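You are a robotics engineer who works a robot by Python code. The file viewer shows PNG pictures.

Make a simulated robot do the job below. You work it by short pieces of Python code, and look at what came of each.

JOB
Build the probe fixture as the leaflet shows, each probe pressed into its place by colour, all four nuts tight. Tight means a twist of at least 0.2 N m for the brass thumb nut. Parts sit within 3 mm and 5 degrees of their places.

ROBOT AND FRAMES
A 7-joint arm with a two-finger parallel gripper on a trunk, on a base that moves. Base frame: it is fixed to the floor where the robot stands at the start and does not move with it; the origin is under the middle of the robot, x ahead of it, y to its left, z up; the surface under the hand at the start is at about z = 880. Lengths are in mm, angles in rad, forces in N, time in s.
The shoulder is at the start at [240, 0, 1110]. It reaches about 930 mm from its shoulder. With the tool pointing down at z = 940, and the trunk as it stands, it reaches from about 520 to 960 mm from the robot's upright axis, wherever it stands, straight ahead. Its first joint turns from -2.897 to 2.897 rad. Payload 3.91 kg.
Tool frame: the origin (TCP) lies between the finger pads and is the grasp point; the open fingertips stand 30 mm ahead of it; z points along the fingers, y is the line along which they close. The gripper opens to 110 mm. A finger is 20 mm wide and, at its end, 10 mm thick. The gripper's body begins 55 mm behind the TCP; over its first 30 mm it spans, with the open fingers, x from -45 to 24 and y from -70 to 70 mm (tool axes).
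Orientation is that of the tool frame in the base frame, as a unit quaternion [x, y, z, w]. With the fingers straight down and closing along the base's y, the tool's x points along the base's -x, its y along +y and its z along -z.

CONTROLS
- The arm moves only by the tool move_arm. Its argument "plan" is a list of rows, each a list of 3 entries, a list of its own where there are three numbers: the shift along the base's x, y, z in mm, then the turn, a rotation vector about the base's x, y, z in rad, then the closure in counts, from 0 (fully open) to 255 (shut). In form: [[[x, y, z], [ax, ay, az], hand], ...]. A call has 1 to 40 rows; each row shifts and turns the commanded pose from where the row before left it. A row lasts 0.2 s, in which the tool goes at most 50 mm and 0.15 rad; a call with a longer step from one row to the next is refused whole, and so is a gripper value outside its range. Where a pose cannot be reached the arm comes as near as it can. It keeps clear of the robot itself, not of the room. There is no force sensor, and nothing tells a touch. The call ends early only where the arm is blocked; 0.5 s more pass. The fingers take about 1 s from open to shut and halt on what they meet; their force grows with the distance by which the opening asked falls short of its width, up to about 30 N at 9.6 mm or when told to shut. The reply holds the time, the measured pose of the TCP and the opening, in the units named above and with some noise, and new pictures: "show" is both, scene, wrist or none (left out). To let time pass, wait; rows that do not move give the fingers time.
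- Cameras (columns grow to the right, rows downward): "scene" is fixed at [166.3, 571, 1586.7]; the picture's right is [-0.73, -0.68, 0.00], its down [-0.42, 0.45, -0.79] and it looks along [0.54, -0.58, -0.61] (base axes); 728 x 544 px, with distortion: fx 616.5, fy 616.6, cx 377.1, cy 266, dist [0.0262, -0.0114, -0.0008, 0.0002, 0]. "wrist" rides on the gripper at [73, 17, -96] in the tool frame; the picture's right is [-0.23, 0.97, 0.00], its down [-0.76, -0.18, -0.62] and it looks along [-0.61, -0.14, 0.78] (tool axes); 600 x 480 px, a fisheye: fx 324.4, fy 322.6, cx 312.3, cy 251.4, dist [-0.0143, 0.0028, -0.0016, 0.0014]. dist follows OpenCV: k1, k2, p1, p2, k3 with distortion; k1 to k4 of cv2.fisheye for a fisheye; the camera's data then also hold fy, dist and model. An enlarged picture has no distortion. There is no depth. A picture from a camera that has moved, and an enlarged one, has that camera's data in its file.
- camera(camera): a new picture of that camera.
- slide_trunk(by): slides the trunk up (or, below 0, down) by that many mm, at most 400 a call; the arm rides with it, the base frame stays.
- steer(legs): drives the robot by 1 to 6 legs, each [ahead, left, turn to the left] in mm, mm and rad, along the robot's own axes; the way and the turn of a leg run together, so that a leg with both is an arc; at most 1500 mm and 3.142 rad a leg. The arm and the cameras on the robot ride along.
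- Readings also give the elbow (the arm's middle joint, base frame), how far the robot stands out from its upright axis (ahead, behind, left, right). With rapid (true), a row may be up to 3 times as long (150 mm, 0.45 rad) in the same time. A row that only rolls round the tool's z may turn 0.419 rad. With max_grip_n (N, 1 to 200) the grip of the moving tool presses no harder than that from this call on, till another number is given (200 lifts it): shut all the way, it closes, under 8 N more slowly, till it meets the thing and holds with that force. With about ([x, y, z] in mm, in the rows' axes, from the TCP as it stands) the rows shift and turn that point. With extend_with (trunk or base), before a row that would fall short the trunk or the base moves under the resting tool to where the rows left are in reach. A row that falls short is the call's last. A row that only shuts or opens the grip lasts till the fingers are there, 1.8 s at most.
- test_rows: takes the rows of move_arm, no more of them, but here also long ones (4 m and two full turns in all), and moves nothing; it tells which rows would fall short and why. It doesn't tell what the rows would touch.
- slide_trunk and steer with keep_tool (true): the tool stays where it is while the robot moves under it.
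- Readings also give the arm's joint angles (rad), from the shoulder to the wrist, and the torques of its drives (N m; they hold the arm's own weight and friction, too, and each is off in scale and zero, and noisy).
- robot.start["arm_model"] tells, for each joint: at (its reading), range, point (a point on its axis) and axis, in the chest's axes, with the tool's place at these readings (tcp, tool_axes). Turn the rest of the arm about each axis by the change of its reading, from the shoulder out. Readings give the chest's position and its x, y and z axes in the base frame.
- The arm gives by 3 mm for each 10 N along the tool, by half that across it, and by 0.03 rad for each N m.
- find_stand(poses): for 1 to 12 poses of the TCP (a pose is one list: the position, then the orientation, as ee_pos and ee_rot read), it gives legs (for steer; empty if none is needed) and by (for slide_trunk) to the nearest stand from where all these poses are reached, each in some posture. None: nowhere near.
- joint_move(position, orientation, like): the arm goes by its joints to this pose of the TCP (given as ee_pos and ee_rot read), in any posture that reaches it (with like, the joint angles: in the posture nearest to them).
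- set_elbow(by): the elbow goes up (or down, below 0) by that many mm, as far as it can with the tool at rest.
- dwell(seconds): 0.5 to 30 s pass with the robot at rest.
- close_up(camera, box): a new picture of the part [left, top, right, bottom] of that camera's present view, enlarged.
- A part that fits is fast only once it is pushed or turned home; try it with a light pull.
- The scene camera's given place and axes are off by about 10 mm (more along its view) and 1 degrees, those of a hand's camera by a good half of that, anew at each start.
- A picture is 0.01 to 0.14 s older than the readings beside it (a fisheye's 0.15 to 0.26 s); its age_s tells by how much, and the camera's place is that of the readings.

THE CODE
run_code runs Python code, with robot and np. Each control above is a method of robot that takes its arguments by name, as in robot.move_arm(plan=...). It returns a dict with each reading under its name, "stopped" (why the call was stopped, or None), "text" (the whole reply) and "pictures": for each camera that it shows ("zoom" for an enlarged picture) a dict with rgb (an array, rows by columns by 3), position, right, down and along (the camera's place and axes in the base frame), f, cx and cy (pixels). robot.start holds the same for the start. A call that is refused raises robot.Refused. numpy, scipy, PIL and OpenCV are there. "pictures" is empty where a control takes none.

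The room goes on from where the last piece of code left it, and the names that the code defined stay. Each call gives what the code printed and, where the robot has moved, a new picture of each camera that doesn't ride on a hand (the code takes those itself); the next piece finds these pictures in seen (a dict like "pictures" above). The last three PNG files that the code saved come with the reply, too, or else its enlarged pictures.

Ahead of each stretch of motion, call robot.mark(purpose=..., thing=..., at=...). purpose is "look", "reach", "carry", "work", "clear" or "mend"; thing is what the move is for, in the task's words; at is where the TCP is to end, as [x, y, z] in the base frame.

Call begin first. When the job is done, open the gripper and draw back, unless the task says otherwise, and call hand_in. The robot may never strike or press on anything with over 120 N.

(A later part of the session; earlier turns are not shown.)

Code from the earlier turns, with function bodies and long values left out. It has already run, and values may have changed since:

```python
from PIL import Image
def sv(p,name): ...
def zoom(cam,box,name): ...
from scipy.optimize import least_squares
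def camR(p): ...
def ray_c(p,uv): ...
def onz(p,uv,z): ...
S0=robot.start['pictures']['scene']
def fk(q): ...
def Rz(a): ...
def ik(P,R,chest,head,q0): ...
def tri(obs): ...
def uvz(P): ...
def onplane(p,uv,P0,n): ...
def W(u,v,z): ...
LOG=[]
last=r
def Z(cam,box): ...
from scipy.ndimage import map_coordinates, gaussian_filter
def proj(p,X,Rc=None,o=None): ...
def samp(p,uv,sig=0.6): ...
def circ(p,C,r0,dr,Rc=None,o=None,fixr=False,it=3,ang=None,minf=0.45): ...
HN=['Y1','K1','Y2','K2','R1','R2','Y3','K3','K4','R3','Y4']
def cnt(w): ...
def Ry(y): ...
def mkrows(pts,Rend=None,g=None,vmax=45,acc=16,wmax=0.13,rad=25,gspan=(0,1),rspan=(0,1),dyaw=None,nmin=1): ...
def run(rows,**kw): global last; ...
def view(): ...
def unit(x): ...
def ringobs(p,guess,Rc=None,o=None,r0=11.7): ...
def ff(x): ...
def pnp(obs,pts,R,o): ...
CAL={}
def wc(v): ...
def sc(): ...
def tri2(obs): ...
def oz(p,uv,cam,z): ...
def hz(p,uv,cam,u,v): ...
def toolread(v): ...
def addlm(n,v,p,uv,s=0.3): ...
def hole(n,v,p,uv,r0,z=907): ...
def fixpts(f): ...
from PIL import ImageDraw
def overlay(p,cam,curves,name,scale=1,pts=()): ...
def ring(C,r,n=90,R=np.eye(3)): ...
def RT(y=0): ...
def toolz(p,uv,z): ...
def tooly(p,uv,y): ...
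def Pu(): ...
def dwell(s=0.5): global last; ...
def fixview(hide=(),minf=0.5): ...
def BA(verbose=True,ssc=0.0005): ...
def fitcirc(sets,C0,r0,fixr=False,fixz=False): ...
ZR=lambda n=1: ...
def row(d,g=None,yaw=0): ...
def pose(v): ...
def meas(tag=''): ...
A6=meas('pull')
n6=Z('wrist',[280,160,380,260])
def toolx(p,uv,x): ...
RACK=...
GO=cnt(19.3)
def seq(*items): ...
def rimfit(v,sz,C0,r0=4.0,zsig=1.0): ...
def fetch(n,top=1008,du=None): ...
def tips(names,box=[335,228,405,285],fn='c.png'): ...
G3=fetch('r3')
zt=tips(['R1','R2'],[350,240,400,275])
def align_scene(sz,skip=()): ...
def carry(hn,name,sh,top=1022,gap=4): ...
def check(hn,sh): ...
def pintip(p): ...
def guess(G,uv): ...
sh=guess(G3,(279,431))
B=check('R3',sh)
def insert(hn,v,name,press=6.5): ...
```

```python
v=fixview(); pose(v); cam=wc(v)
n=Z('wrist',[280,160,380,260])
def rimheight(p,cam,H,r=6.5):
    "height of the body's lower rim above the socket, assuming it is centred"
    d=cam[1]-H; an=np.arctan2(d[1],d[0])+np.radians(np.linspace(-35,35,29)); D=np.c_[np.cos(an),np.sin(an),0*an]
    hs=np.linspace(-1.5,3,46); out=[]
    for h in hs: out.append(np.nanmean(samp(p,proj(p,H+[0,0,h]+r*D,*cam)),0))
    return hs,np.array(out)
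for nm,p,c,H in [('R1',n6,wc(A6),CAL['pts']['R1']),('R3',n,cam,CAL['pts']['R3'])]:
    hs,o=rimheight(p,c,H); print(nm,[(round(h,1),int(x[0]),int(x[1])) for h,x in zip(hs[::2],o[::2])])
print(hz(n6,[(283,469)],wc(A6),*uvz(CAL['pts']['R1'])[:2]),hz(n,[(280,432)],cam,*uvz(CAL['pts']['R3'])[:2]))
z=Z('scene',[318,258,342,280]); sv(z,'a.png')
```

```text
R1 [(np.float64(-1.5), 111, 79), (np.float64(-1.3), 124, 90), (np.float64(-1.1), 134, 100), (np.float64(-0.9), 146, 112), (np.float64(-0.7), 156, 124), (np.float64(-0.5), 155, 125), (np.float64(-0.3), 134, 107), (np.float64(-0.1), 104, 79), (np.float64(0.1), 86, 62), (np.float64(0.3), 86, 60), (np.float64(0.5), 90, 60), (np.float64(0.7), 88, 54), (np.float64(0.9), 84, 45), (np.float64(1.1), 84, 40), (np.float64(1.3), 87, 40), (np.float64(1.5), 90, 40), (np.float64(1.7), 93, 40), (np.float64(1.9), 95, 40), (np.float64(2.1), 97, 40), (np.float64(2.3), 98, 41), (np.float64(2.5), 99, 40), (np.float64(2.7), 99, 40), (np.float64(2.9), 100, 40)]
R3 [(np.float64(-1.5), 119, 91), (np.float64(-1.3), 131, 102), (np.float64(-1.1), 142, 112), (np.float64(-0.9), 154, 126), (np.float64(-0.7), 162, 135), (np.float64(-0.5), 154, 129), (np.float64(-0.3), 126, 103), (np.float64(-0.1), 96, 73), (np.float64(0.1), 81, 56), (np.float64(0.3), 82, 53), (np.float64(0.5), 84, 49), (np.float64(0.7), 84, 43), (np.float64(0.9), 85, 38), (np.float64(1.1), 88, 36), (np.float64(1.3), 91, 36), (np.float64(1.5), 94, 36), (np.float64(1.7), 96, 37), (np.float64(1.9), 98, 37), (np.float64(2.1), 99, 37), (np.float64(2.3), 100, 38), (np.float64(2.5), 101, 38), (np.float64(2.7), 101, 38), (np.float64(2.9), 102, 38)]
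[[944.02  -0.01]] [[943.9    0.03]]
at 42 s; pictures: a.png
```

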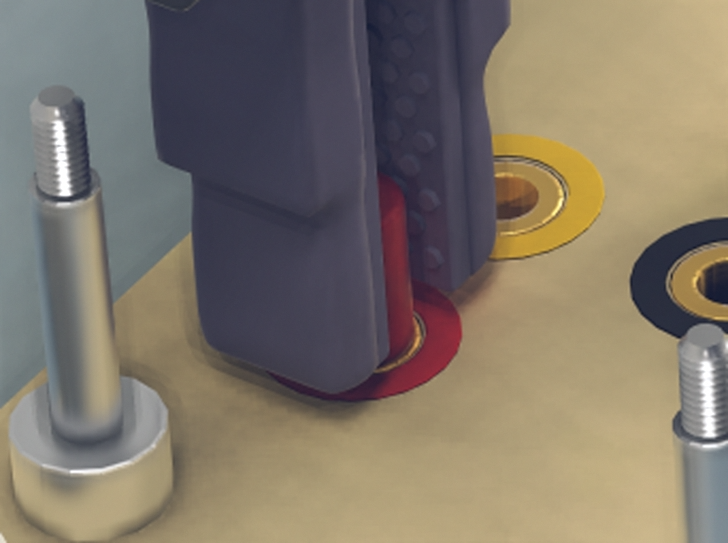

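```python
def insert(hn,v,name,press=6.5):
    d=uvz(CAL['pts'][hn]-v['C']); zs=uvz(v['P'])[2]+d[2]-11.1; gap=-d[2]; z1=-max(0,gap-2.6); z2=-(gap+z1-0.5)
    robot.mark(purpose='work',thing=name+', press home',at=(v['P']+W(d[0],d[1],d[2]-11.1)).tolist())
    run(seq((d[0],d[1],z1),(0,0,z2),(0,0,-3),(0,0,-4.4),(0,0,-4.4),(0,0,-press*0.6),(0,0,-press*0.4),2))
    a=meas('press'); n=Z('wrist',[280,160,380,260]); dp=uvz(a['P'])[2]-zs
    print('  above the expected seat',round(dp,2))
    if dp>0.8: sv(n,'b.png'); return False
    run(seq((0,0,press-1),(0,0,2.7),2)); b=meas('pull'); n=Z('wrist',[280,160,380,260]); sv(n,'b.png'); v['end']=b; b['near']=n
    rise=uvz(b['P'])[2]-uvz(a['P'])[2]; print('  rise under pull',round(rise,2)); return rise<0.4
G=fetch('y1')
```

```text
t 42.7 uvz [ 808.54 -185.87  946.5 ] err [0.15 0.65 1.36] rot mrad [-4.43 -3.53 -0.56] w 19.5 q [0.534, 1.763, -1.613, 1.833, -1.401, 1.484, -1.857] tq [-0.18, 15.61, 9.87, -1.47, -0.08, -0.2, -0.02] 
t 46.8 uvz [ 717.15 -524.42  931.1 ] err [-1.84  0.98  0.9 ] rot mrad [-0.02  0.01 -0.56] w 11.5 q [1.487, 1.653, -1.538, 2.168, -1.487, 1.55, -2.464] tq [-0.18, 13.76, 9.01, -0.95, -0.04, -0.1, 0.05]
at 47 s; pictures: scene, a.png
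```

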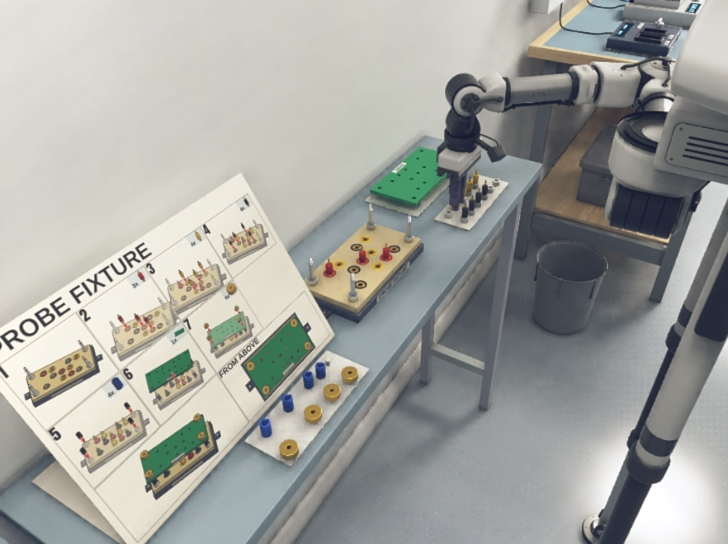

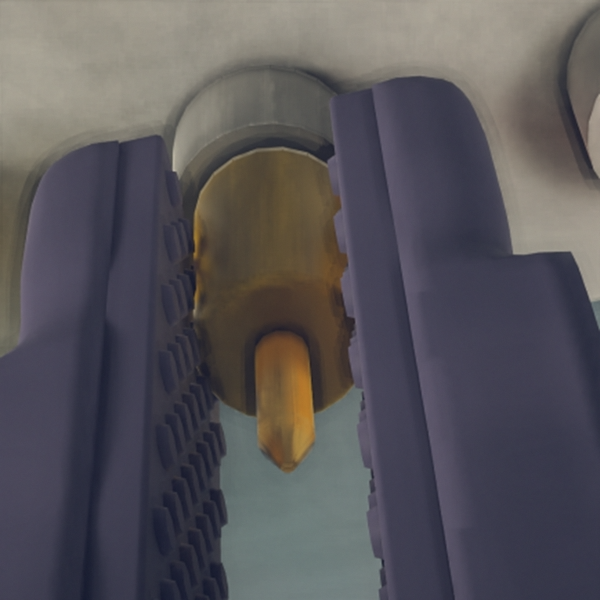

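```python
def carry(hn,name,sh,top=1022,gap=5,r2=42):
    H=uvz(CAL['pts'][hn]); c=Pu(); T=W(H[0],H[1],H[2]+gap)-RT()@np.array(sh); T=uvz(T)-np.array([0,0.3,1.0])
    robot.mark(purpose='carry',thing=name,at=W(T[0],T[1],T[2]-gap-10).tolist())
    run(seq(mkrows([W(c[0],c[1],top),W(T[0],T[1],top),W(*T)],rad=[40,r2],acc=14),3))
def check(hn,sh):
    v=fixview(); e=pose(v); v['near']=Z('wrist',[280,160,380,260]); H=CAL['pts'][hn]
    a=proj(S0,H+[0,0,6],*sc())[0]; sz=Z('scene',[a[0]-10,a[1]-8,a[0]+10,a[1]+8]); v['sz']=sz; d=align_scene(sz)
    if len(d)==0: sz['cx']+=1.35; sz['cy']+=0.5
    C0=v['P']+v['Rt']@np.array(sh); C,sets,m=rimfit(v,sz,C0); v['C']=C; v['sh']=v['Rt'].T@(C-v['P'])
    print('rings',len(v['obs']),round(e,3),'scene off',d.ravel(),'TCP',uvz(v['P']),'diff',uvz(v['P'])-Pu(),'\nguess',np.array(sh),'shank in tool',v['sh'],'fit',round(m,3),'shank-hole',uvz(C-H))
    ims=[]
    for p,uv,cam in sets:
        c=proj(p,C,*cam)[0]; s=110 if p is v['near'] else 73
        im=overlay(p,cam,[(ring(C,4,160),'cyan'),(ring(H,4.2,100),'white')],None,scale=2)
        ims.append(im.crop([int(2*(c[0]-s)),int(2*(c[1]-s)),int(2*(c[0]+s)),int(2*(c[1]+s))]).resize((440,440)))
    o=Image.new('RGB',(880,440)); o.paste(ims[0],(0,0)); o.paste(ims[1],(440,0)); o.save('a.png')
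    return v
def overlay(p,cam,curves,name,scale=1,pts=()):
    im=Image.fromarray(p['rgb']); im=im.resize((im.width*scale,im.height*scale),Image.BICUBIC); d=ImageDraw.Draw(im)
    for X,col in curves:
        uv=(proj(p,X,*cam)+0.5)*scale-0.5
        for a in uv: d.point(tuple(a),fill=col)
    for X,col in pts:
        a=(proj(p,X,*cam)[0]+0.5)*scale-0.5; d.line([a[0]-4,a[1],a[0]+4,a[1]],fill=col); d.line([a[0],a[1]-4,a[0],a[1]+4],fill=col)
    if name: im.save(name)
    return im
sh=guess(G,(287,468)); carry('Y1','yellow probe',sh,r2=32); B=check('Y1',sh)
```

```text
t 49.9 uvz [ 805.7  -304.56  962.7 ] err [0.65 1.77 3.11] rot mrad [-0.02  0.01 -0.56] w 11.5 q [0.845, 1.77, -1.548, 1.948, -1.381, 1.518, -2.044] tq [-0.99, 15.15, 9.61, -1.45, 0.04, -0.05, 0.0] 
rings 11 0.021 scene off [ 1.4   0.97  1.63  0.26  1.19 -0.08] TCP [ 805.54 -304.84  962.88] diff [0.5  1.49 3.29] 
guess [-2.09 -0.12 46.1 ] shank in tool [-1.19  0.01 44.52] fit 0.025 shank-hole [-0.4   1.35  8.87]
at 50 s; pictures: scene, a.png
```

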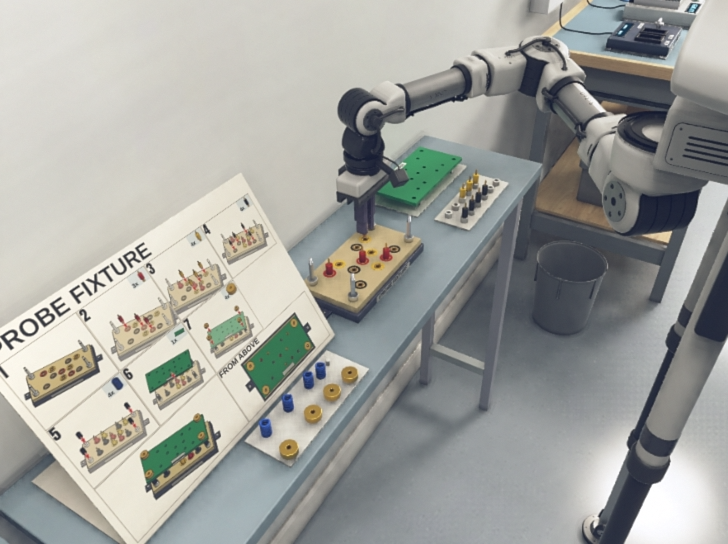

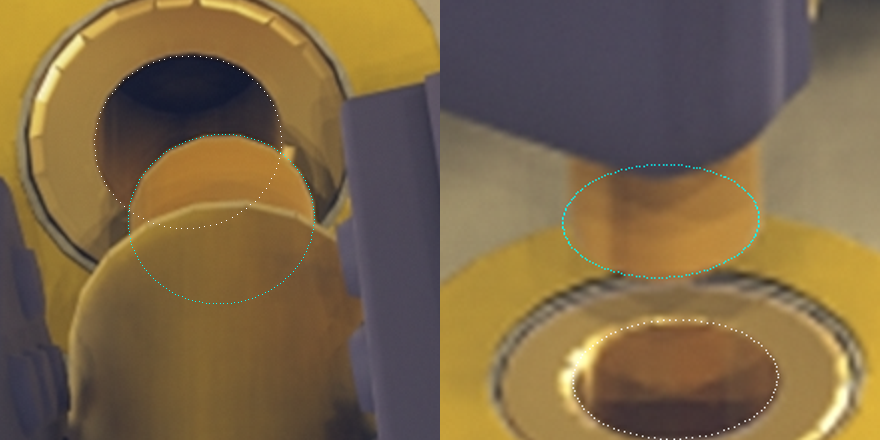

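```python
def rimfit(v,sz,C0,r0=3.95,zsig=2.0):
    C=np.array(C0,float); cs=sc()
    def edges(p,cam,X):
        n,m=X.shape[:2]; I=samp(p,proj(p,X.reshape(-1,3),*cam),0.8).reshape(n,m,3)
        G=gaussian_filter(np.linalg.norm(np.gradient(I,axis=1),axis=2),(0.7,1)); j=G.argmax(1); ok=(j>0)&(j<m-1)
        return proj(p,X[np.arange(n),j][ok],*cam)
    for dr in (1.6,1.0,0.5,0.4):
        sets=[]
        for p,cam,a0,a1 in [(v['near'],wc(v),-50,50),(sz,cs,-55,70)]:
            d=cam[1]-C; an=np.arctan2(d[1],d[0])+np.radians(np.linspace(a0,a1,25)); D=np.c_[np.cos(an),np.sin(an),0*an]
            k=1 if p is v['near'] else 1.5
            sets.append((p,edges(p,cam,C+D[:,None,:]*np.linspace(r0-dr*k,r0+dr*k,41)[None,:,None]),cam))
        side=unit(np.cross([0,0,1],cs[1]-C)); sd=[]
        for sg,hm in((1,5),(-1,2.5)):
            X=C+np.linspace(0.5,hm,12)[:,None,None]*np.array([0,0,1.])+sg*side*np.linspace(r0-dr,r0+dr,41)[None,:,None]
            uv=edges(sz,cs,X); dd=ray_c(sz,uv)@cs[0].T if len(uv) else np.zeros((0,3)); sd.append((sg,unit(np.cross(dd,[0,0,1]))))
        def f(x):
            X=W(*x)
            return np.concatenate([(np.linalg.norm(oz(p,uv,cam,x[2])[:,:2]-x[:2],axis=1)-r0)/(0.1 if p is v['near'] else 0.2) for p,uv,cam in sets]+[(np.abs(nn@(X-cs[1]))-r0)/0.1 for sg,nn in sd]+[[(x[2]-C0[2])/zsig*3]])
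        s=least_squares(f,uvz(C),loss='cauchy',f_scale=1.5); C=W(*s.x)
    return C,sets,np.median(np.abs(s.fun))*0.1
B=check('Y1',sh)
```

```text
rings 11 0.021 scene off [ 1.41  0.98  1.64  0.26  1.19 -0.11] TCP [ 805.54 -304.85  962.88] diff [0.5  1.49 3.29] 
guess [-2.09 -0.12 46.1 ] shank in tool [-1.05 -0.09 44.47] fit 0.069 shank-hole [-0.54  1.26  8.92]
at 50 s; pictures: a.png
```

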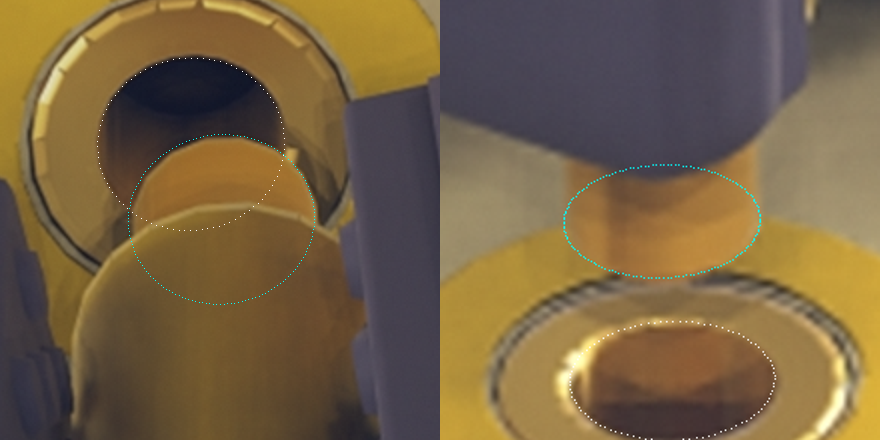

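```python
print(insert('Y1',B,'yellow probe'))
```

```text
t 51.8 uvz [ 806.17 -305.69  943.3 ] err [ 0.58  1.9  10.43] rot mrad [  4.43 -14.56  -0.55] w 11.5 q [0.848, 1.742, -1.585, 1.962, -1.428, 1.484, -2.037] tq [-0.04, 9.29, 0.57, 0.75, 0.79, 0.8, 0.07] 
press 10 0.013 TCP [ 805.42 -306.37  942.83] cmd [ 805.58 -307.59  932.87] diff [-0.16  1.22  9.96]
  above the expected seat -0.04
t 52.7 uvz [ 806.36 -305.73  943.3 ] err [0.78 1.86 2.23] rot mrad [ 7.07 -8.81 -2.54] w 11.5 q [0.85, 1.744, -1.581, 1.962, -1.422, 1.485, -2.039] tq [0.33, 13.79, 7.28, -0.51, 0.64, 0.93, 0.07] 
pull 10 0.013 TCP [ 805.54 -306.38  942.83] cmd [ 805.58 -307.59  941.07] diff [-0.04  1.21  1.76]
  rise under pull 0.01
True
at 53 s; pictures: scene, b.png
```

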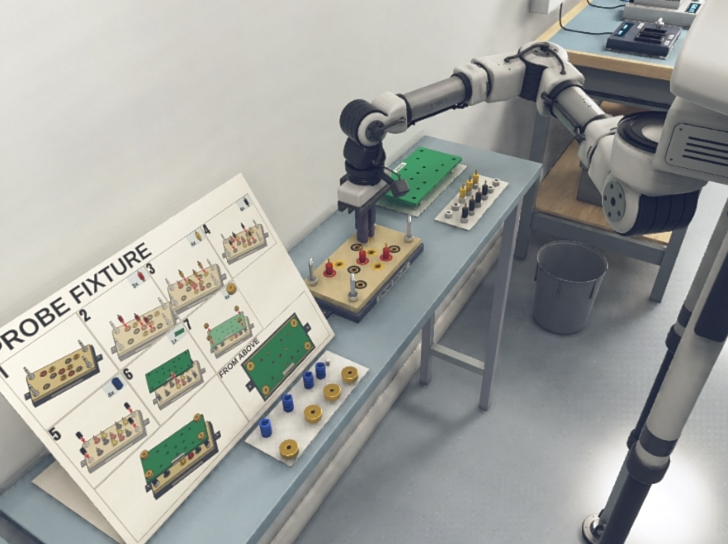

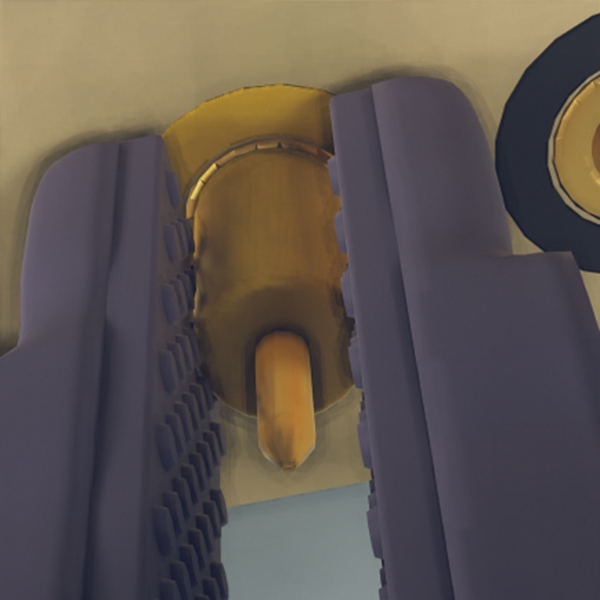

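```python
print(hz(B['end']['near'],[(288,467)],wc(B['end']),*uvz(CAL['pts']['Y1'])[:2]))
G=fetch('y2',du=2.2); zt=tips(['R1','R2','R3','Y1'],[320,222,400,282])
```

```text
[[942.83  -0.31]]
t 53.4 uvz [ 805.94 -307.18  940.  ] err [0.36 0.41 0.63] rot mrad [ 1.97 -0.2  -0.55] w 19.7 q [0.846, 1.742, -1.588, 1.96, -1.422, 1.487, -2.039] tq [-1.56, 15.2, 8.95, -1.6, 0.06, 0.02, 0.04] 
t 57.1 uvz [ 718.71 -559.48  934.6 ] err [-1.19 -0.08  4.4 ] rot mrad [-0.02  0.01 -0.56] w 11.2 q [1.534, 1.649, -1.532, 2.114, -1.485, 1.56, -2.566] tq [-0.75, 13.86, 9.36, -0.67, -0.04, -0.14, 0.04]
at 57 s; pictures: scene, a.png, c.png
```

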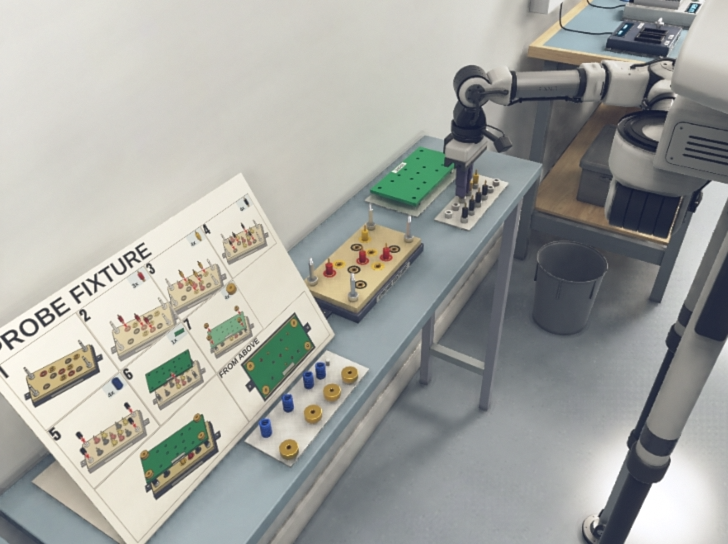

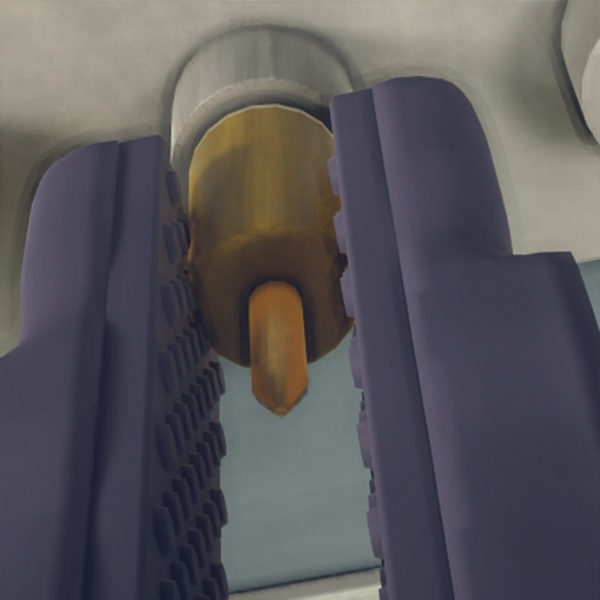

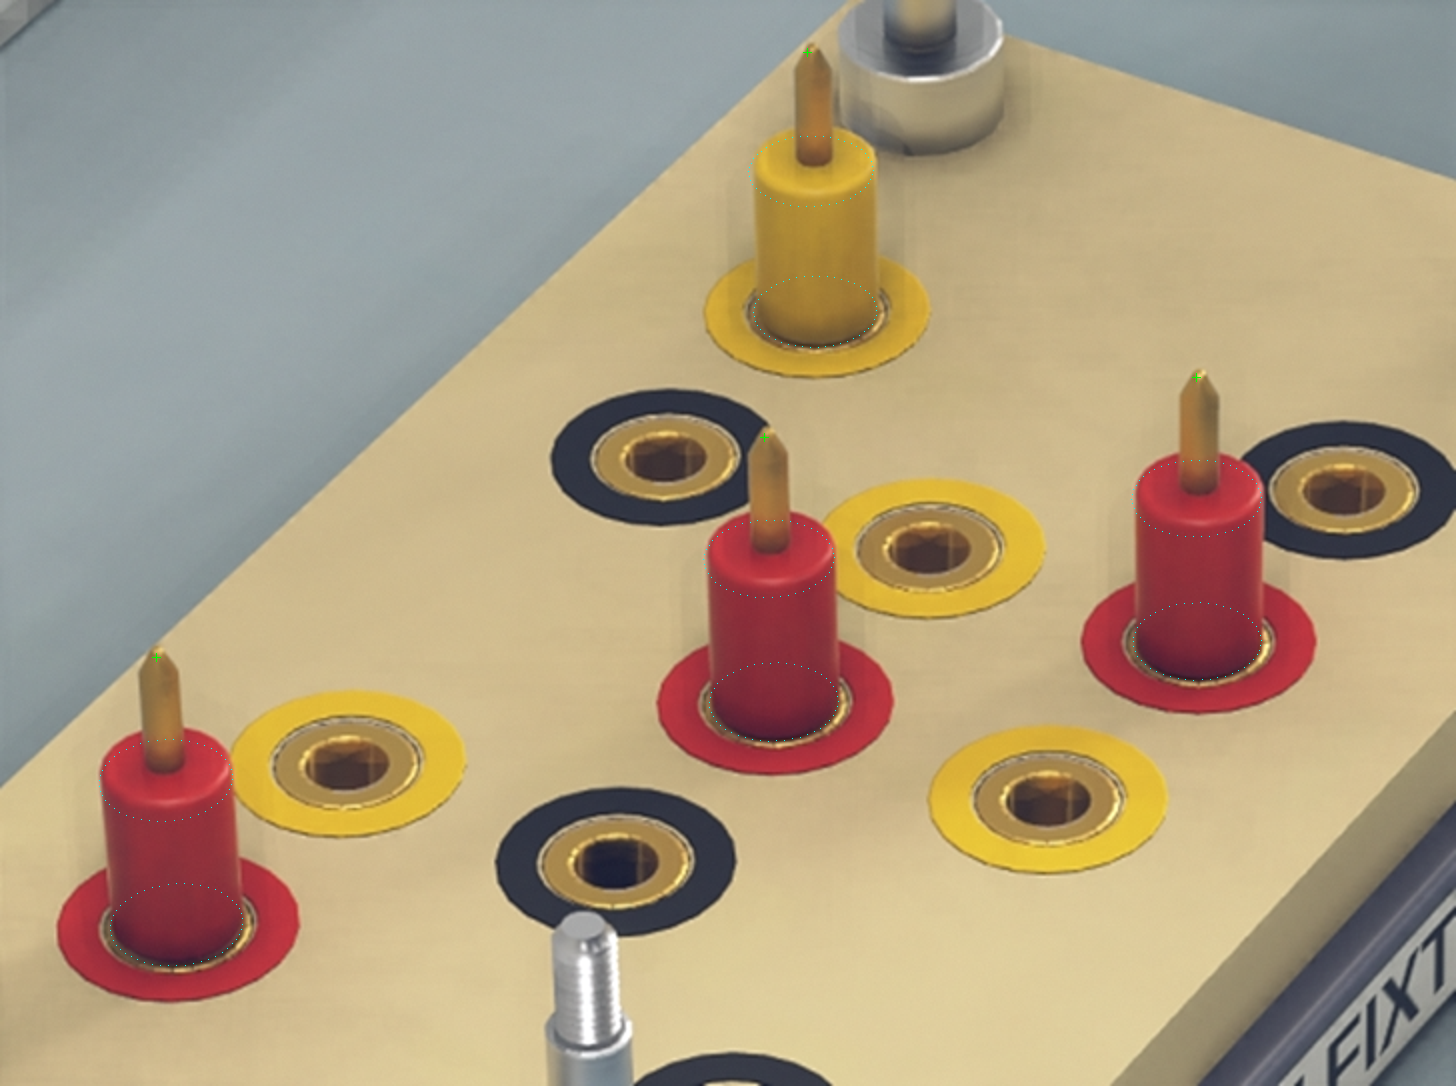

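```python
def guess(G,uv):
    zt=G['P'][2]-930.0-0.7; t=toolz(G['near'],[uv],zt)[0]; return np.array([t[0]+0.3,-0.05,zt+45.0])
sh=guess(G,(281,413)); carry('Y2','yellow probe',sh,r2=36); B=check('Y2',sh)
```

```text
t 60.4 uvz [ 773.28 -273.82  961.1 ] err [-2.36  2.51 -1.29] rot mrad [ 1.97 -0.2  -0.55] w 11.2 q [0.813, 1.806, -1.559, 2.04, -1.358, 1.473, -1.927] tq [-0.76, 14.45, 9.6, -2.51, 0.08, -0.03, 0.01] 
rings 9 0.03 scene off [1.71 0.22 1.25 0.89 1.38 0.96 1.42 0.95 1.31 0.19] TCP [ 773.65 -274.47  961.28] diff [-1.99  1.87 -1.11] 
guess [ 0.45 -0.05 48.9 ] shank in tool [ 0.92 -0.04 48.  ] fit 0.022 shank-hole [-2.46  1.6   3.79]
at 60 s; pictures: scene, a.png
```

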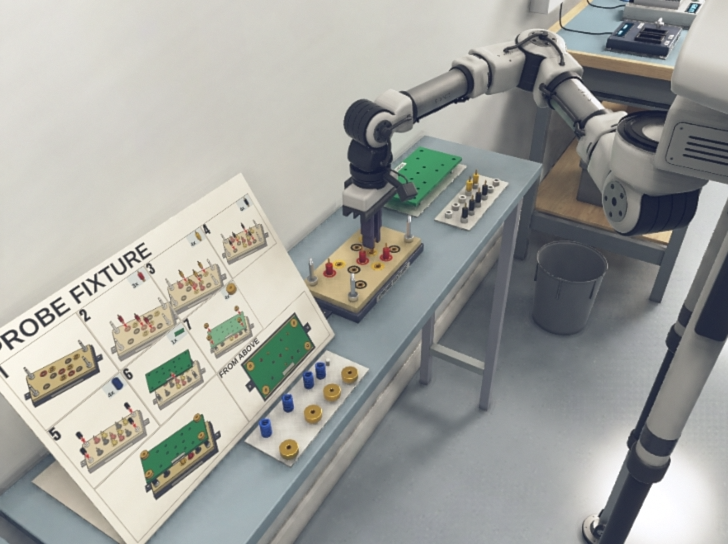

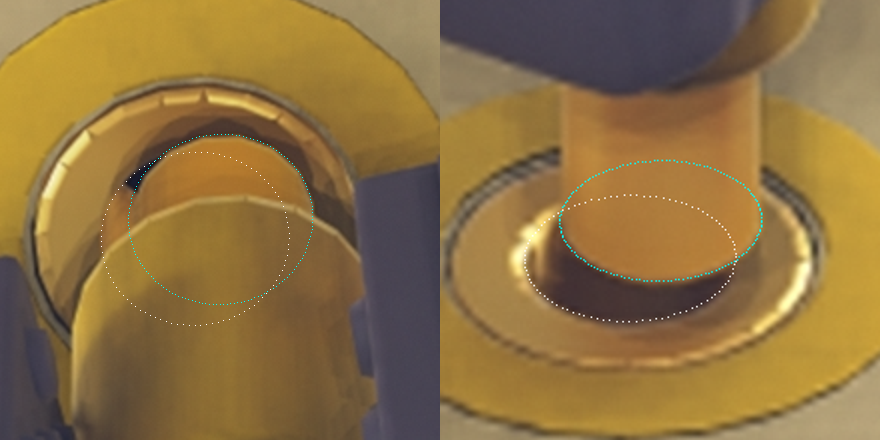

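```python
def nudge(hn,v,gap=2.2):
    d=uvz(CAL['pts'][hn]-v['C']); run(seq((d[0],d[1],min(0,d[2]+gap)),3)); return check(hn,v['sh'])
B=nudge('Y2',B)
if np.linalg.norm(uvz(CAL['pts']['Y2']-B['C'])[:2])<1.0: print(insert('Y2',B,'yellow probe'))
```

```text
t 61.3 uvz [ 776.32 -277.67  961.5 ] err [-1.78  0.26  0.69] rot mrad [-0.02  0.01 -0.56] w 11.2 q [0.817, 1.805, -1.56, 2.032, -1.36, 1.475, -1.937] tq [-0.88, 14.68, 9.15, -1.42, -0.03, -0.1, 0.06] 
rings 9 0.018 scene off [1.66 0.23 1.25 0.7  1.37 0.96 1.42 0.94 1.31 0.2 ] TCP [ 776.78 -277.56  960.62] diff [-1.32  0.37 -0.19] 
guess [ 0.92 -0.04 48.  ] shank in tool [ 0.67 -0.07 48.57] fit 0.026 shank-hole [ 0.93 -1.43  2.55]
at 61 s; pictures: scene, a.png
```

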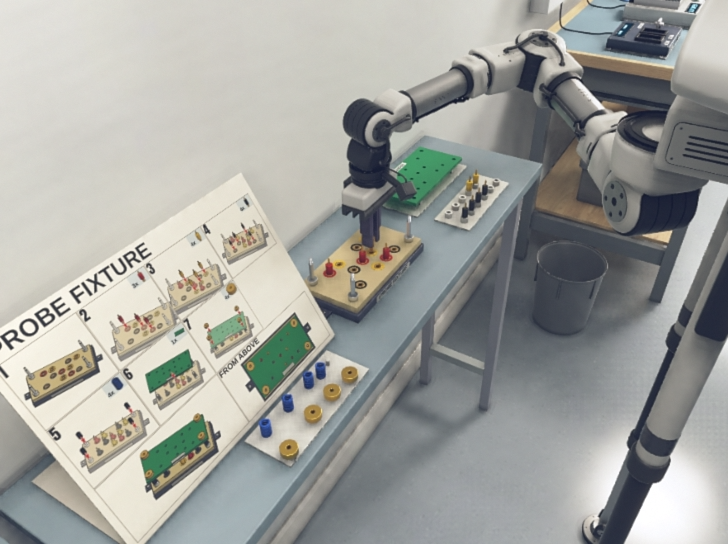

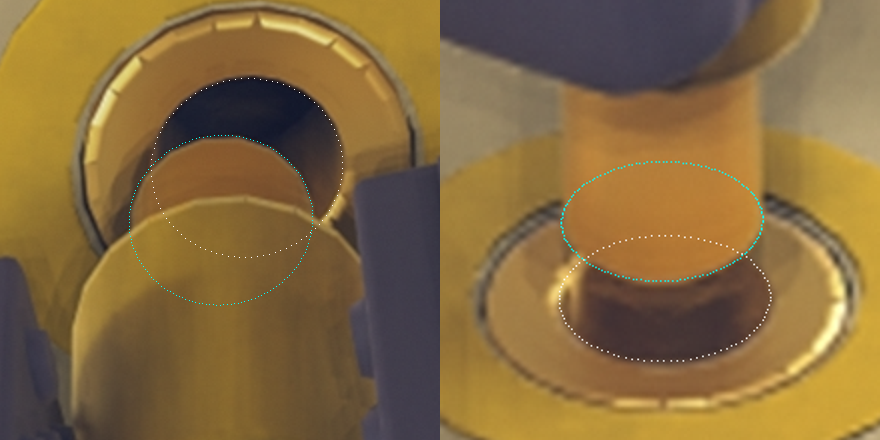

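```python
for i in range(2):
    dwell(0.5); v=meas('dwell'); print(last['chest position'],last['trunk travel left (down, up)'],last['elbow'])
for l in LOG: print(round(l['r']['clock'],1),uvz(l['P']),uvz(np.array(l['r']['ee_pos'])-l['P']),l['r']['chest position'],l['r']['trunk travel left (down, up)'],l['r']['robot x, y, heading'])
```

```text
t 61.8 uvz [ 776.32 -277.67  961.5 ] err [-1.78  0.26  0.69] [-0.109, 0.994, 0.0, 0.001] w 11.2 q [0.817, 1.805, -1.56, 2.032, -1.36, 1.475, -1.937] tq [-0.36, 14.28, 9.08, -1.73, -0.01, -0.13, 0.04]
dwell 9 0.018 TCP [ 776.77 -277.43  960.73] cmd [ 778.1  -277.93  960.81] diff [-1.33  0.5  -0.08]
[324.6, -306.5, 1108.6] [-625.0, 57.0] [727.7, -452.4, 1194.6]
t 62.3 uvz [ 776.32 -277.67  961.5 ] err [-1.78  0.26  0.69] [-0.109, 0.994, 0.0, 0.001] w 11.2 q [0.817, 1.805, -1.56, 2.032, -1.36, 1.475, -1.937] tq [-0.69, 14.19, 9.01, -1.97, -0.01, -0.13, 0.02]
dwell 9 0.019 TCP [ 776.77 -277.43  960.72] cmd [ 778.1  -277.93  960.81] diff [-1.33  0.5  -0.09]
[324.6, -306.5, 1108.6] [-625.0, 57.0] [727.7, -452.4, 1194.6]
5.0 [ 745. -255. 1035.] [-0.36  0.32  1.9 ] [324.1, -304.7, 1109.0] [-625.0, 57.0] [189.3, -334.3, 0.218]
7.3 [ 717. -492.  972.] [-0.02  0.09  2.2 ] [323.6, -307.2, 1112.0] [-625.0, 57.0] [189.3, -334.3, 0.218]
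9.2 [ 718.76 -492.53  926.92] [0.47 1.04 0.18] [323.6, -307.2, 1112.0] [-625.0, 57.0] [189.3, -334.3, 0.218]
12.0 [ 775.72 -247.35  956.  ] [-0.6   0.36  1.4 ] [323.6, -307.1, 1112.0] [-625.0, 57.0] [189.3, -334.3, 0.218]
13.3 [ 776.67 -246.05  951.5 ] [-0.15  0.28  1.7 ] [323.5, -307.2, 1112.0] [-625.0, 57.0] [189.3, -334.3, 0.218]
14.6 [ 776.52 -246.25  938.5 ] [ 0.44 -0.33  4.7 ] [323.1, -307.2, 1112.1] [-625.0, 57.0] [189.2, -334.3, 0.218]
15.5 [ 776.52 -246.25  933.5 ] [0.9  0.39 7.5 ] [323.6, -306.4, 1112.0] [-625.0, 57.0] [189.3, -334.3, 0.218]
16.2 [ 776.52 -246.25  931.5 ] [0.81 0.41 9.5 ] [323.3, -306.5, 1112.0] [-625.0, 57.0] [189.3, -334.3, 0.218]
17.1 [ 776.52 -246.25  940.3 ] [1.12 0.44 0.7 ] [323.8, -305.2, 1111.3] [-625.0, 57.0] [189.3, -334.3, 0.218]
18.0 [ 776.52 -246.25  938.8 ] [ 0.   -0.44  2.8 ] [323.9, -305.1, 1111.5] [-625.0, 57.0] [189.3, -334.3, 0.218]
22.5 [ 681.3 -627.1  930.5] [-2.96  0.97  1.5 ] [323.9, -305.2, 1111.5] [-625.0, 57.0] [189.3, -334.3, 0.218]
23.6 [ 683.8 -627.4  930.5] [-2.87 -1.35  1.5 ] [323.8, -305.2, 1111.5] [-625.0, 57.0] [189.3, -334.3, 0.218]
26.9 [ 741.4  -276.03  958.89] [ 0.9  -0.36  1.31] [323.2, -304.9, 1108.5] [-625.0, 57.0] [189.3, -334.3, 0.218]
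28.8 [ 741.22 -276.48  936.44] [0.84 0.87 9.16] [323.6, -305.2, 1109.9] [-625.0, 57.0] [189.3, -334.3, 0.218]
29.7 [ 741.22 -276.48  944.64] [0.91 0.75 0.96] [325.3, -305.8, 1109.1] [-625.0, 57.0] [189.3, -334.3, 0.218]
30.6 [ 741.22 -276.48  942.94] [ 0.45 -0.89  0.86] [324.9, -306.0, 1109.3] [-625.0, 57.0] [189.2, -334.3, 0.218]
34.9 [ 685.5 -661.4  930.2] [-0.92 -0.83  1.1 ] [324.2, -304.4, 1110.5] [-625.0, 57.0] [189.3, -334.3, 0.218]
39.0 [ 808.29 -186.23  958.2 ] [-0.37 -0.11 -1.8 ] [324.2, -304.4, 1110.6] [-625.0, 57.0] [189.3, -334.3, 0.218]
40.9 [ 808.39 -186.51  938.64] [-0.24  0.73  6.26] [323.7, -306.1, 1110.7] [-625.0, 57.0] [189.3, -334.3, 0.218]
41.8 [ 808.39 -186.51  946.84] [-0.12  0.81 -1.74] [323.4, -305.7, 1110.9] [-625.0, 57.0] [189.3, -334.3, 0.218]
42.7 [ 808.39 -186.51  945.14] [0.15 0.65 1.36] [323.0, -305.7, 1111.2] [-625.0, 57.0] [189.2, -334.3, 0.218]
46.8 [ 719.  -525.4  930.2] [-1.84  0.98  0.9 ] [322.5, -306.0, 1108.7] [-625.0, 57.0] [189.3, -334.3, 0.218]
49.9 [ 805.04 -306.33  959.59] [0.65 1.77 3.11] [322.5, -306.0, 1108.7] [-625.0, 57.0] [189.3, -334.3, 0.218]
51.8 [ 805.58 -307.59  932.87] [ 0.58  1.9  10.43] [322.8, -306.0, 1108.3] [-625.0, 57.0] [189.3, -334.3, 0.218]
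52.7 [ 805.58 -307.59  941.07] [0.78 1.86 2.23] [323.3, -304.0, 1108.4] [-625.0, 57.0] [189.3, -334.3, 0.218]
53.4 [ 805.58 -307.59  939.37] [0.36 0.41 0.63] [323.2, -304.3, 1108.5] [-625.0, 57.0] [189.2, -334.4, 0.218]
57.1 [ 719.9 -559.4  930.2] [-1.19 -0.08  4.4 ] [324.6, -306.5, 1109.0] [-625.0, 57.0] [189.3, -334.3, 0.218]
60.4 [ 775.64 -276.34  962.39] [-2.36  2.51 -1.29] [324.6, -306.5, 1108.6] [-625.0, 57.0] [189.3, -334.3, 0.218]
61.3 [ 778.1  -277.93  960.81] [-1.78  0.26  0.69] [324.6, -306.5, 1108.6] [-625.0, 57.0] [189.3, -334.3, 0.218]
at 62 s; pictures: scene, 441_zoom.png, 442_zoom.png, 443_zoom.png
```

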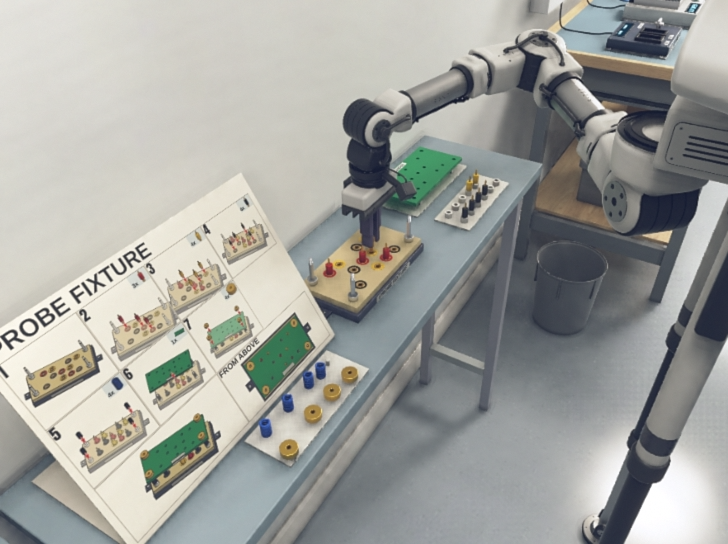

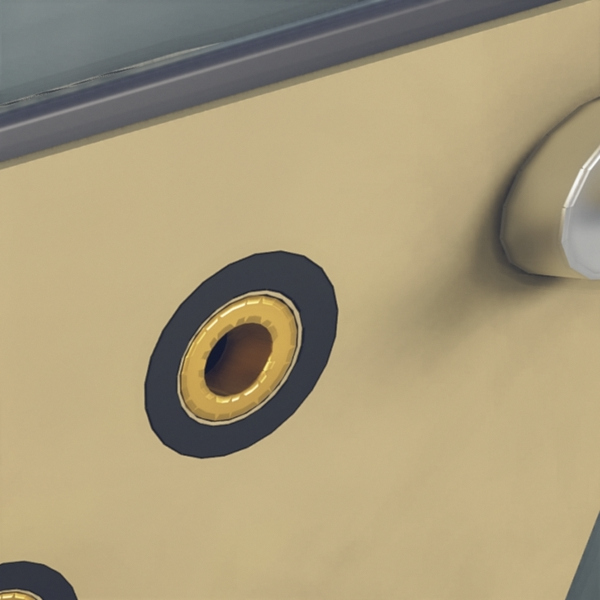

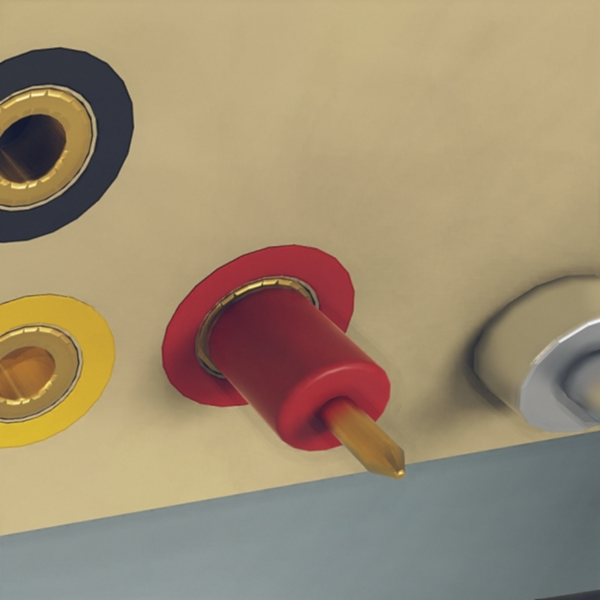

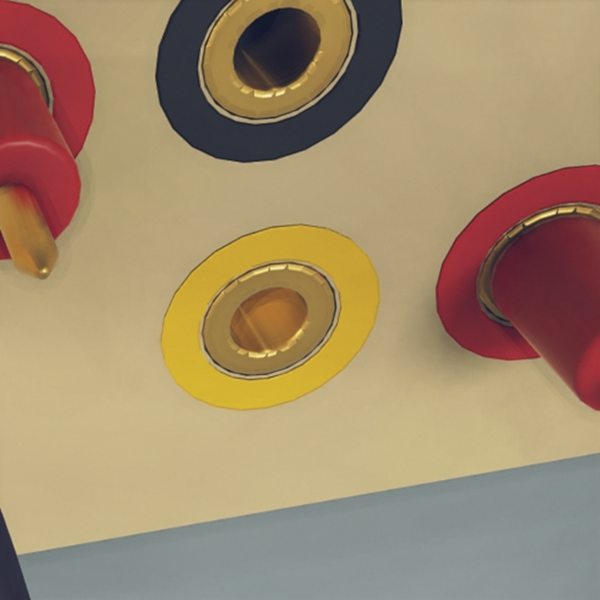

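```python
def enter(hn,v,name):
    d=uvz(CAL['pts'][hn]-(v['P']+v['Rt']@v['sh'])); gap=-d[2]; z1=-max(0,gap-2.4); z2=-(gap+z1-0.4)
    robot.mark(purpose='work',thing=name+', press home',at=(v['P']+W(d[0],d[1],d[2]-11.1)).tolist())
    run(seq((d[0],d[1],z1),(0,0,z2),(0,0,-1.9),(0,0,-2.5),2))
    a=fixview(); pose(a); a['sh']=v['sh']; s=uvz(a['P']+a['Rt']@v['sh']-CAL['pts'][hn]); print('  shank-hole',s,'diff',uvz(a['P'])-Pu())
    return a,s
def press(hn,a,s,press=6.0):
    rem=11.1+s[2]; zs=uvz(a['P'])[2]-rem
    run(seq((0,0,-rem/2),(0,0,-rem/2),(0,0,-press*0.6),(0,0,-press*0.4),2))
    p=meas('press'); dp=uvz(p['P'])[2]-zs; print('  above the expected seat',round(dp,2))
    if dp>0.8: sv(Z('wrist',[280,160,380,260]),'b.png'); return False
    run(seq((0,0,press-1),(0,0,3.0),2)); b=meas('pull'); sv(Z('wrist',[280,160,380,260]),'b.png')
    rise=uvz(b['P'])[2]-uvz(p['P'])[2]; print('  rise under pull',round(rise,2)); return rise<0.4
def insert(hn,v,name):
    global AE,SE
    AE,SE=enter(hn,v,name)
    if SE[2]>-1.8: sv(Z('wrist',[280,160,380,260]),'b.png'); print('NOT ENTERED'); return False
    return press(hn,AE,SE)
v['sh']=np.array([0.75,-0.06,48.4])
print(insert('Y2',v,'yellow probe'))
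```

```text
t 63.6 uvz [ 775.06 -276.88  955.6 ] err [-2.18 -0.25  1.62] rot mrad [ 4.18  1.57 -0.55] w 11.2 q [0.815, 1.796, -1.571, 2.035, -1.368, 1.466, -1.936] tq [0.25, 13.6, 7.91, -2.3, -0.66, 0.27, 0.03] 
  shank-hole [-0.09 -0.06 -2.49] diff [-1.3   0.31  1.42]
t 64.9 uvz [ 775.71 -276.72  946.7 ] err [-1.53 -0.09  7.33] rot mrad [-0.02  0.01 -0.56] w 11.2 q [0.806, 1.787, -1.59, 2.035, -1.388, 1.457, -1.93] tq [-1.16, 11.65, 4.48, -1.04, -0.6, -0.67, 0.03] 
press 8 0.011 TCP [ 775.92 -276.08  946.86] cmd [ 777.24 -276.63  939.37] diff [-1.32  0.55  7.49]
  above the expected seat 0.07
t 65.8 uvz [ 775.93 -276.66  946.8 ] err [-1.31 -0.03 -0.57] rot mrad [-3.78  2.43 -2.55] w 11.2 q [0.808, 1.789, -1.588, 2.035, -1.382, 1.461, -1.93] tq [-0.4, 14.83, 10.34, -2.84, -0.68, -0.44, 0.03] 
pull 8 0.008 TCP [ 776.08 -276.    946.88] cmd [ 777.24 -276.63  947.37] diff [-1.16  0.63 -0.49]
  rise under pull 0.02
True
at 66 s; pictures: scene, b.png
```

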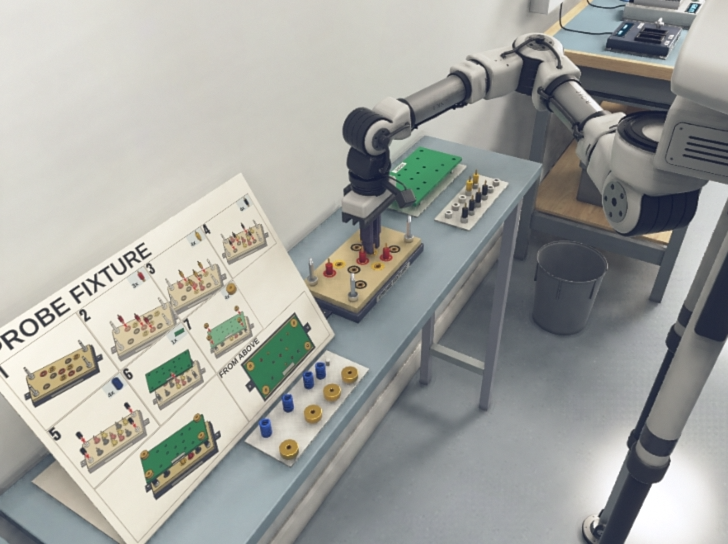

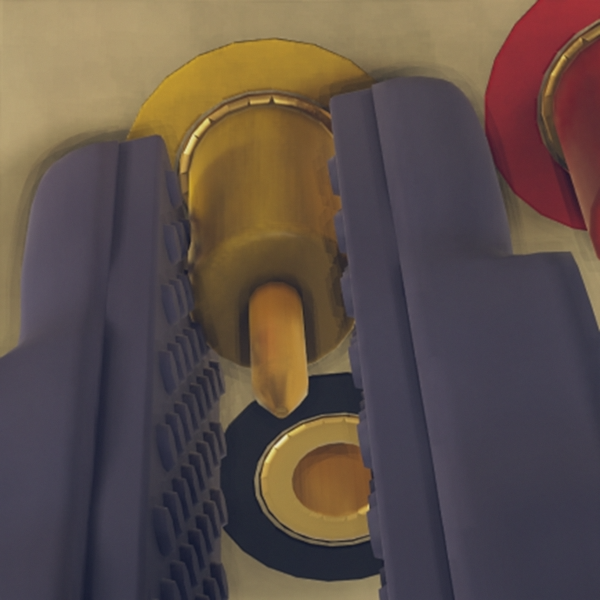

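```python
def fetch(n,top=1008,du=1.7):
    c=Pu(); u,v=RACK[n]; u+=du; v-=0.3
    robot.mark(purpose='clear',thing='probe',at=W(c[0],c[1],top).tolist())
    run(seq((0,0,-1.7),('g',cnt(18.6))))
    robot.mark(purpose='reach',thing={'r':'red','y':'yellow','k':'black'}[n[0]]+' probe',at=W(*RACK[n],931.5).tolist())
    run(seq(mkrows([W(c[0],c[1],top),W(u,v,top),W(u,v,930.2)],rad=[30,38],acc=14,g=cnt(23),gspan=(0.33,1)),1,('g',255),1))
    G=view(); G['P'],G['Rt']=toolread(G); G['near']=Z('wrist',[280,160,380,260]); sv(G['near'],'a.png'); return G
G=fetch('y3')
```

```text
t 66.7 uvz [ 775.98 -276.88  946.9 ] err [-1.26 -0.25  1.23] rot mrad [-2.01  0.23 -0.56] w 18.3 q [0.81, 1.789, -1.588, 2.039, -1.386, 1.457, -1.93] tq [-0.44, 14.55, 9.1, -1.71, -0.09, -0.2, 0.07] 
t 70.6 uvz [ 718.4  -594.14  929.8 ] err [-0.8  -1.04 -0.4 ] rot mrad [-0.02  0.01  1.43] w 11.5 q [1.578, 1.644, -1.553, 2.056, -1.496, 1.55, -2.667] tq [0.22, 14.51, 9.4, -1.1, -0.29, -0.06, 0.05]
at 71 s; pictures: scene, a.png
```

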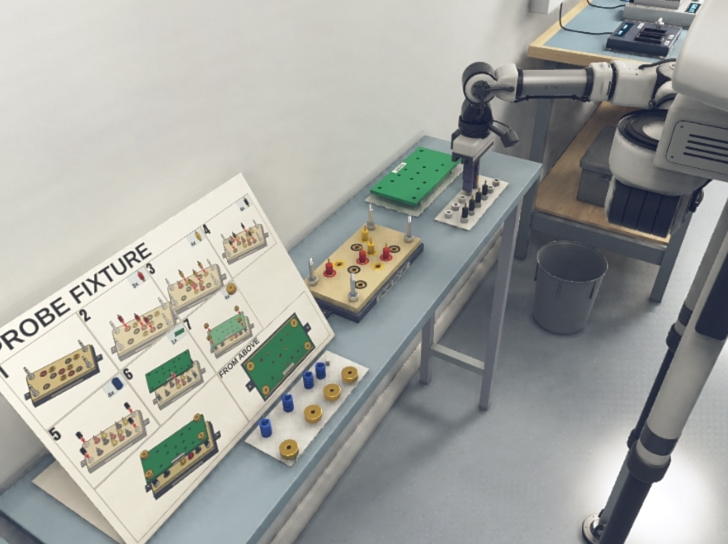

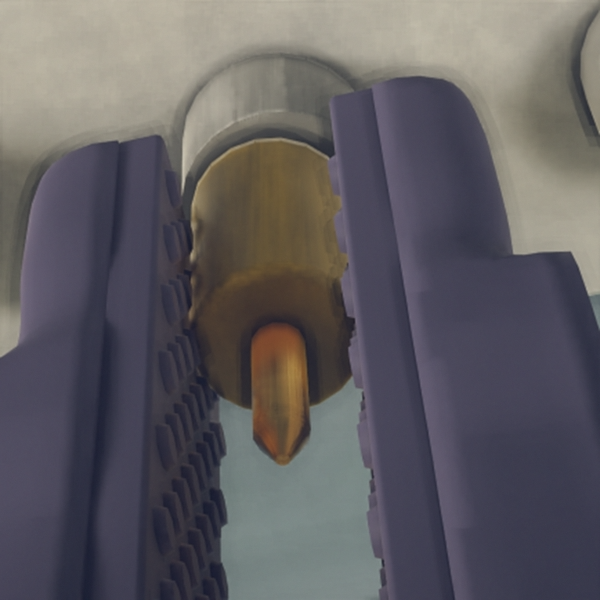

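```python
sh=guess(G,(282,462)); carry('Y4','yellow probe',sh,r2=40); B=check('Y4',sh)
```

```text
t 74.3 uvz [ 806.71 -216.29  959.9 ] err [-0.43  0.11  2.31] rot mrad [-2.22 -1.76  1.43] w 11.5 q [0.618, 1.808, -1.606, 1.874, -1.356, 1.468, -1.906] tq [-0.5, 15.73, 9.59, -2.21, 0.04, -0.04, 0.03] 
rings 10 0.013 scene off [1.64 0.64 1.37 0.54 1.3  1.13 1.27 1.13] TCP [ 806.09 -215.87  959.38] diff [-1.05  0.54  1.79] 
guess [-0.18 -0.05 44.1 ] shank in tool [ 0.05  0.05 43.79] fit 0.034 shank-hole [-1.3   0.36  6.1 ]
at 74 s; pictures: scene, a.png
```

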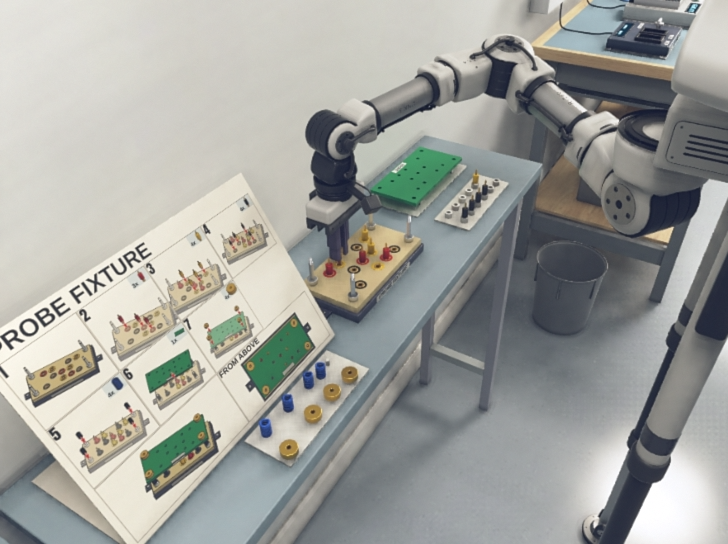

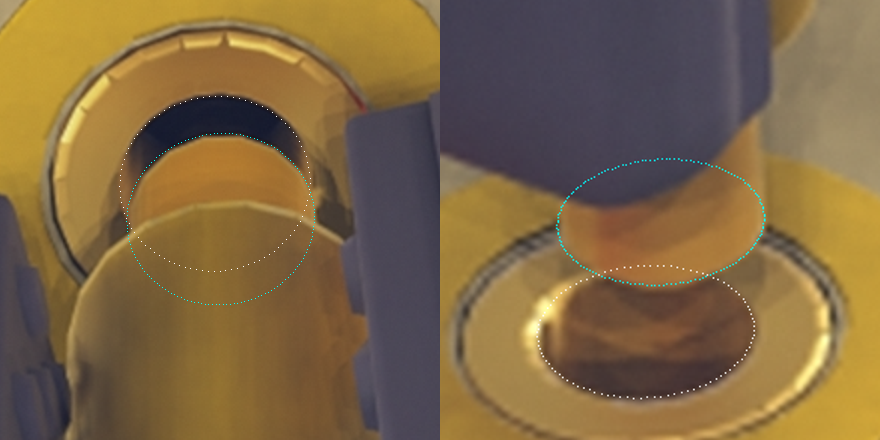

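```python
ok=insert('Y4',B,'yellow probe'); print(ok)
if ok: G=fetch('y4')
```

```text
t 75.6 uvz [ 807.95 -215.34  949.  ] err [-0.49  1.43  1.51] rot mrad [-2.01  0.23  1.43] w 11.5 q [0.614, 1.794, -1.623, 1.871, -1.372, 1.456, -1.908] tq [-0.44, 14.36, 8.26, -2.23, -0.49, -0.18, 0.11] 
  shank-hole [-0.06 -0.03 -3.94] diff [-1.    0.5   1.85]
t 76.9 uvz [ 807.61 -216.39  942.2 ] err [-0.83  0.38  7.87] rot mrad [-2.01  0.23  1.43] w 11.5 q [0.609, 1.784, -1.637, 1.868, -1.384, 1.449, -1.908] tq [-0.68, 11.03, 4.77, -2.59, -1.28, -1.15, 0.02] 
press 10 0.016 TCP [ 807.5  -216.06  942.19] cmd [ 808.44 -216.77  934.33] diff [-0.94  0.71  7.85]
  above the expected seat 0.0
t 77.8 uvz [ 807.85 -216.24  942.2 ] err [-0.59  0.53 -0.13] rot mrad [-5.33  6.63  1.43] w 11.5 q [0.609, 1.785, -1.635, 1.868, -1.379, 1.452, -1.906] tq [-1.0, 15.68, 10.33, -2.89, -1.1, -1.03, 0.09] 
pull 10 0.015 TCP [ 807.67 -215.97  942.22] cmd [ 808.44 -216.77  942.33] diff [-0.77  0.8  -0.11]
  rise under pull 0.04
True
t 78.7 uvz [ 809.44 -214.64  941.5 ] err [0.99 2.12 0.87] rot mrad [-2.01  0.23  1.43] w 18.7 q [0.609, 1.784, -1.637, 1.868, -1.388, 1.445, -1.906] tq [-0.07, 15.84, 9.91, -1.09, -0.07, -0.21, 0.1] 
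t 83.0 uvz [ 718.96 -626.32  929.1 ] err [-0.04  0.68 -1.1 ] rot mrad [-0.24 -1.98  1.43] w 11.6 q [1.606, 1.648, -1.559, 1.991, -1.496, 1.546, -2.761] tq [-0.75, 15.07, 9.56, -0.74, -0.01, -0.07, 0.05]
at 83 s; pictures: scene, b.png, a.png
```

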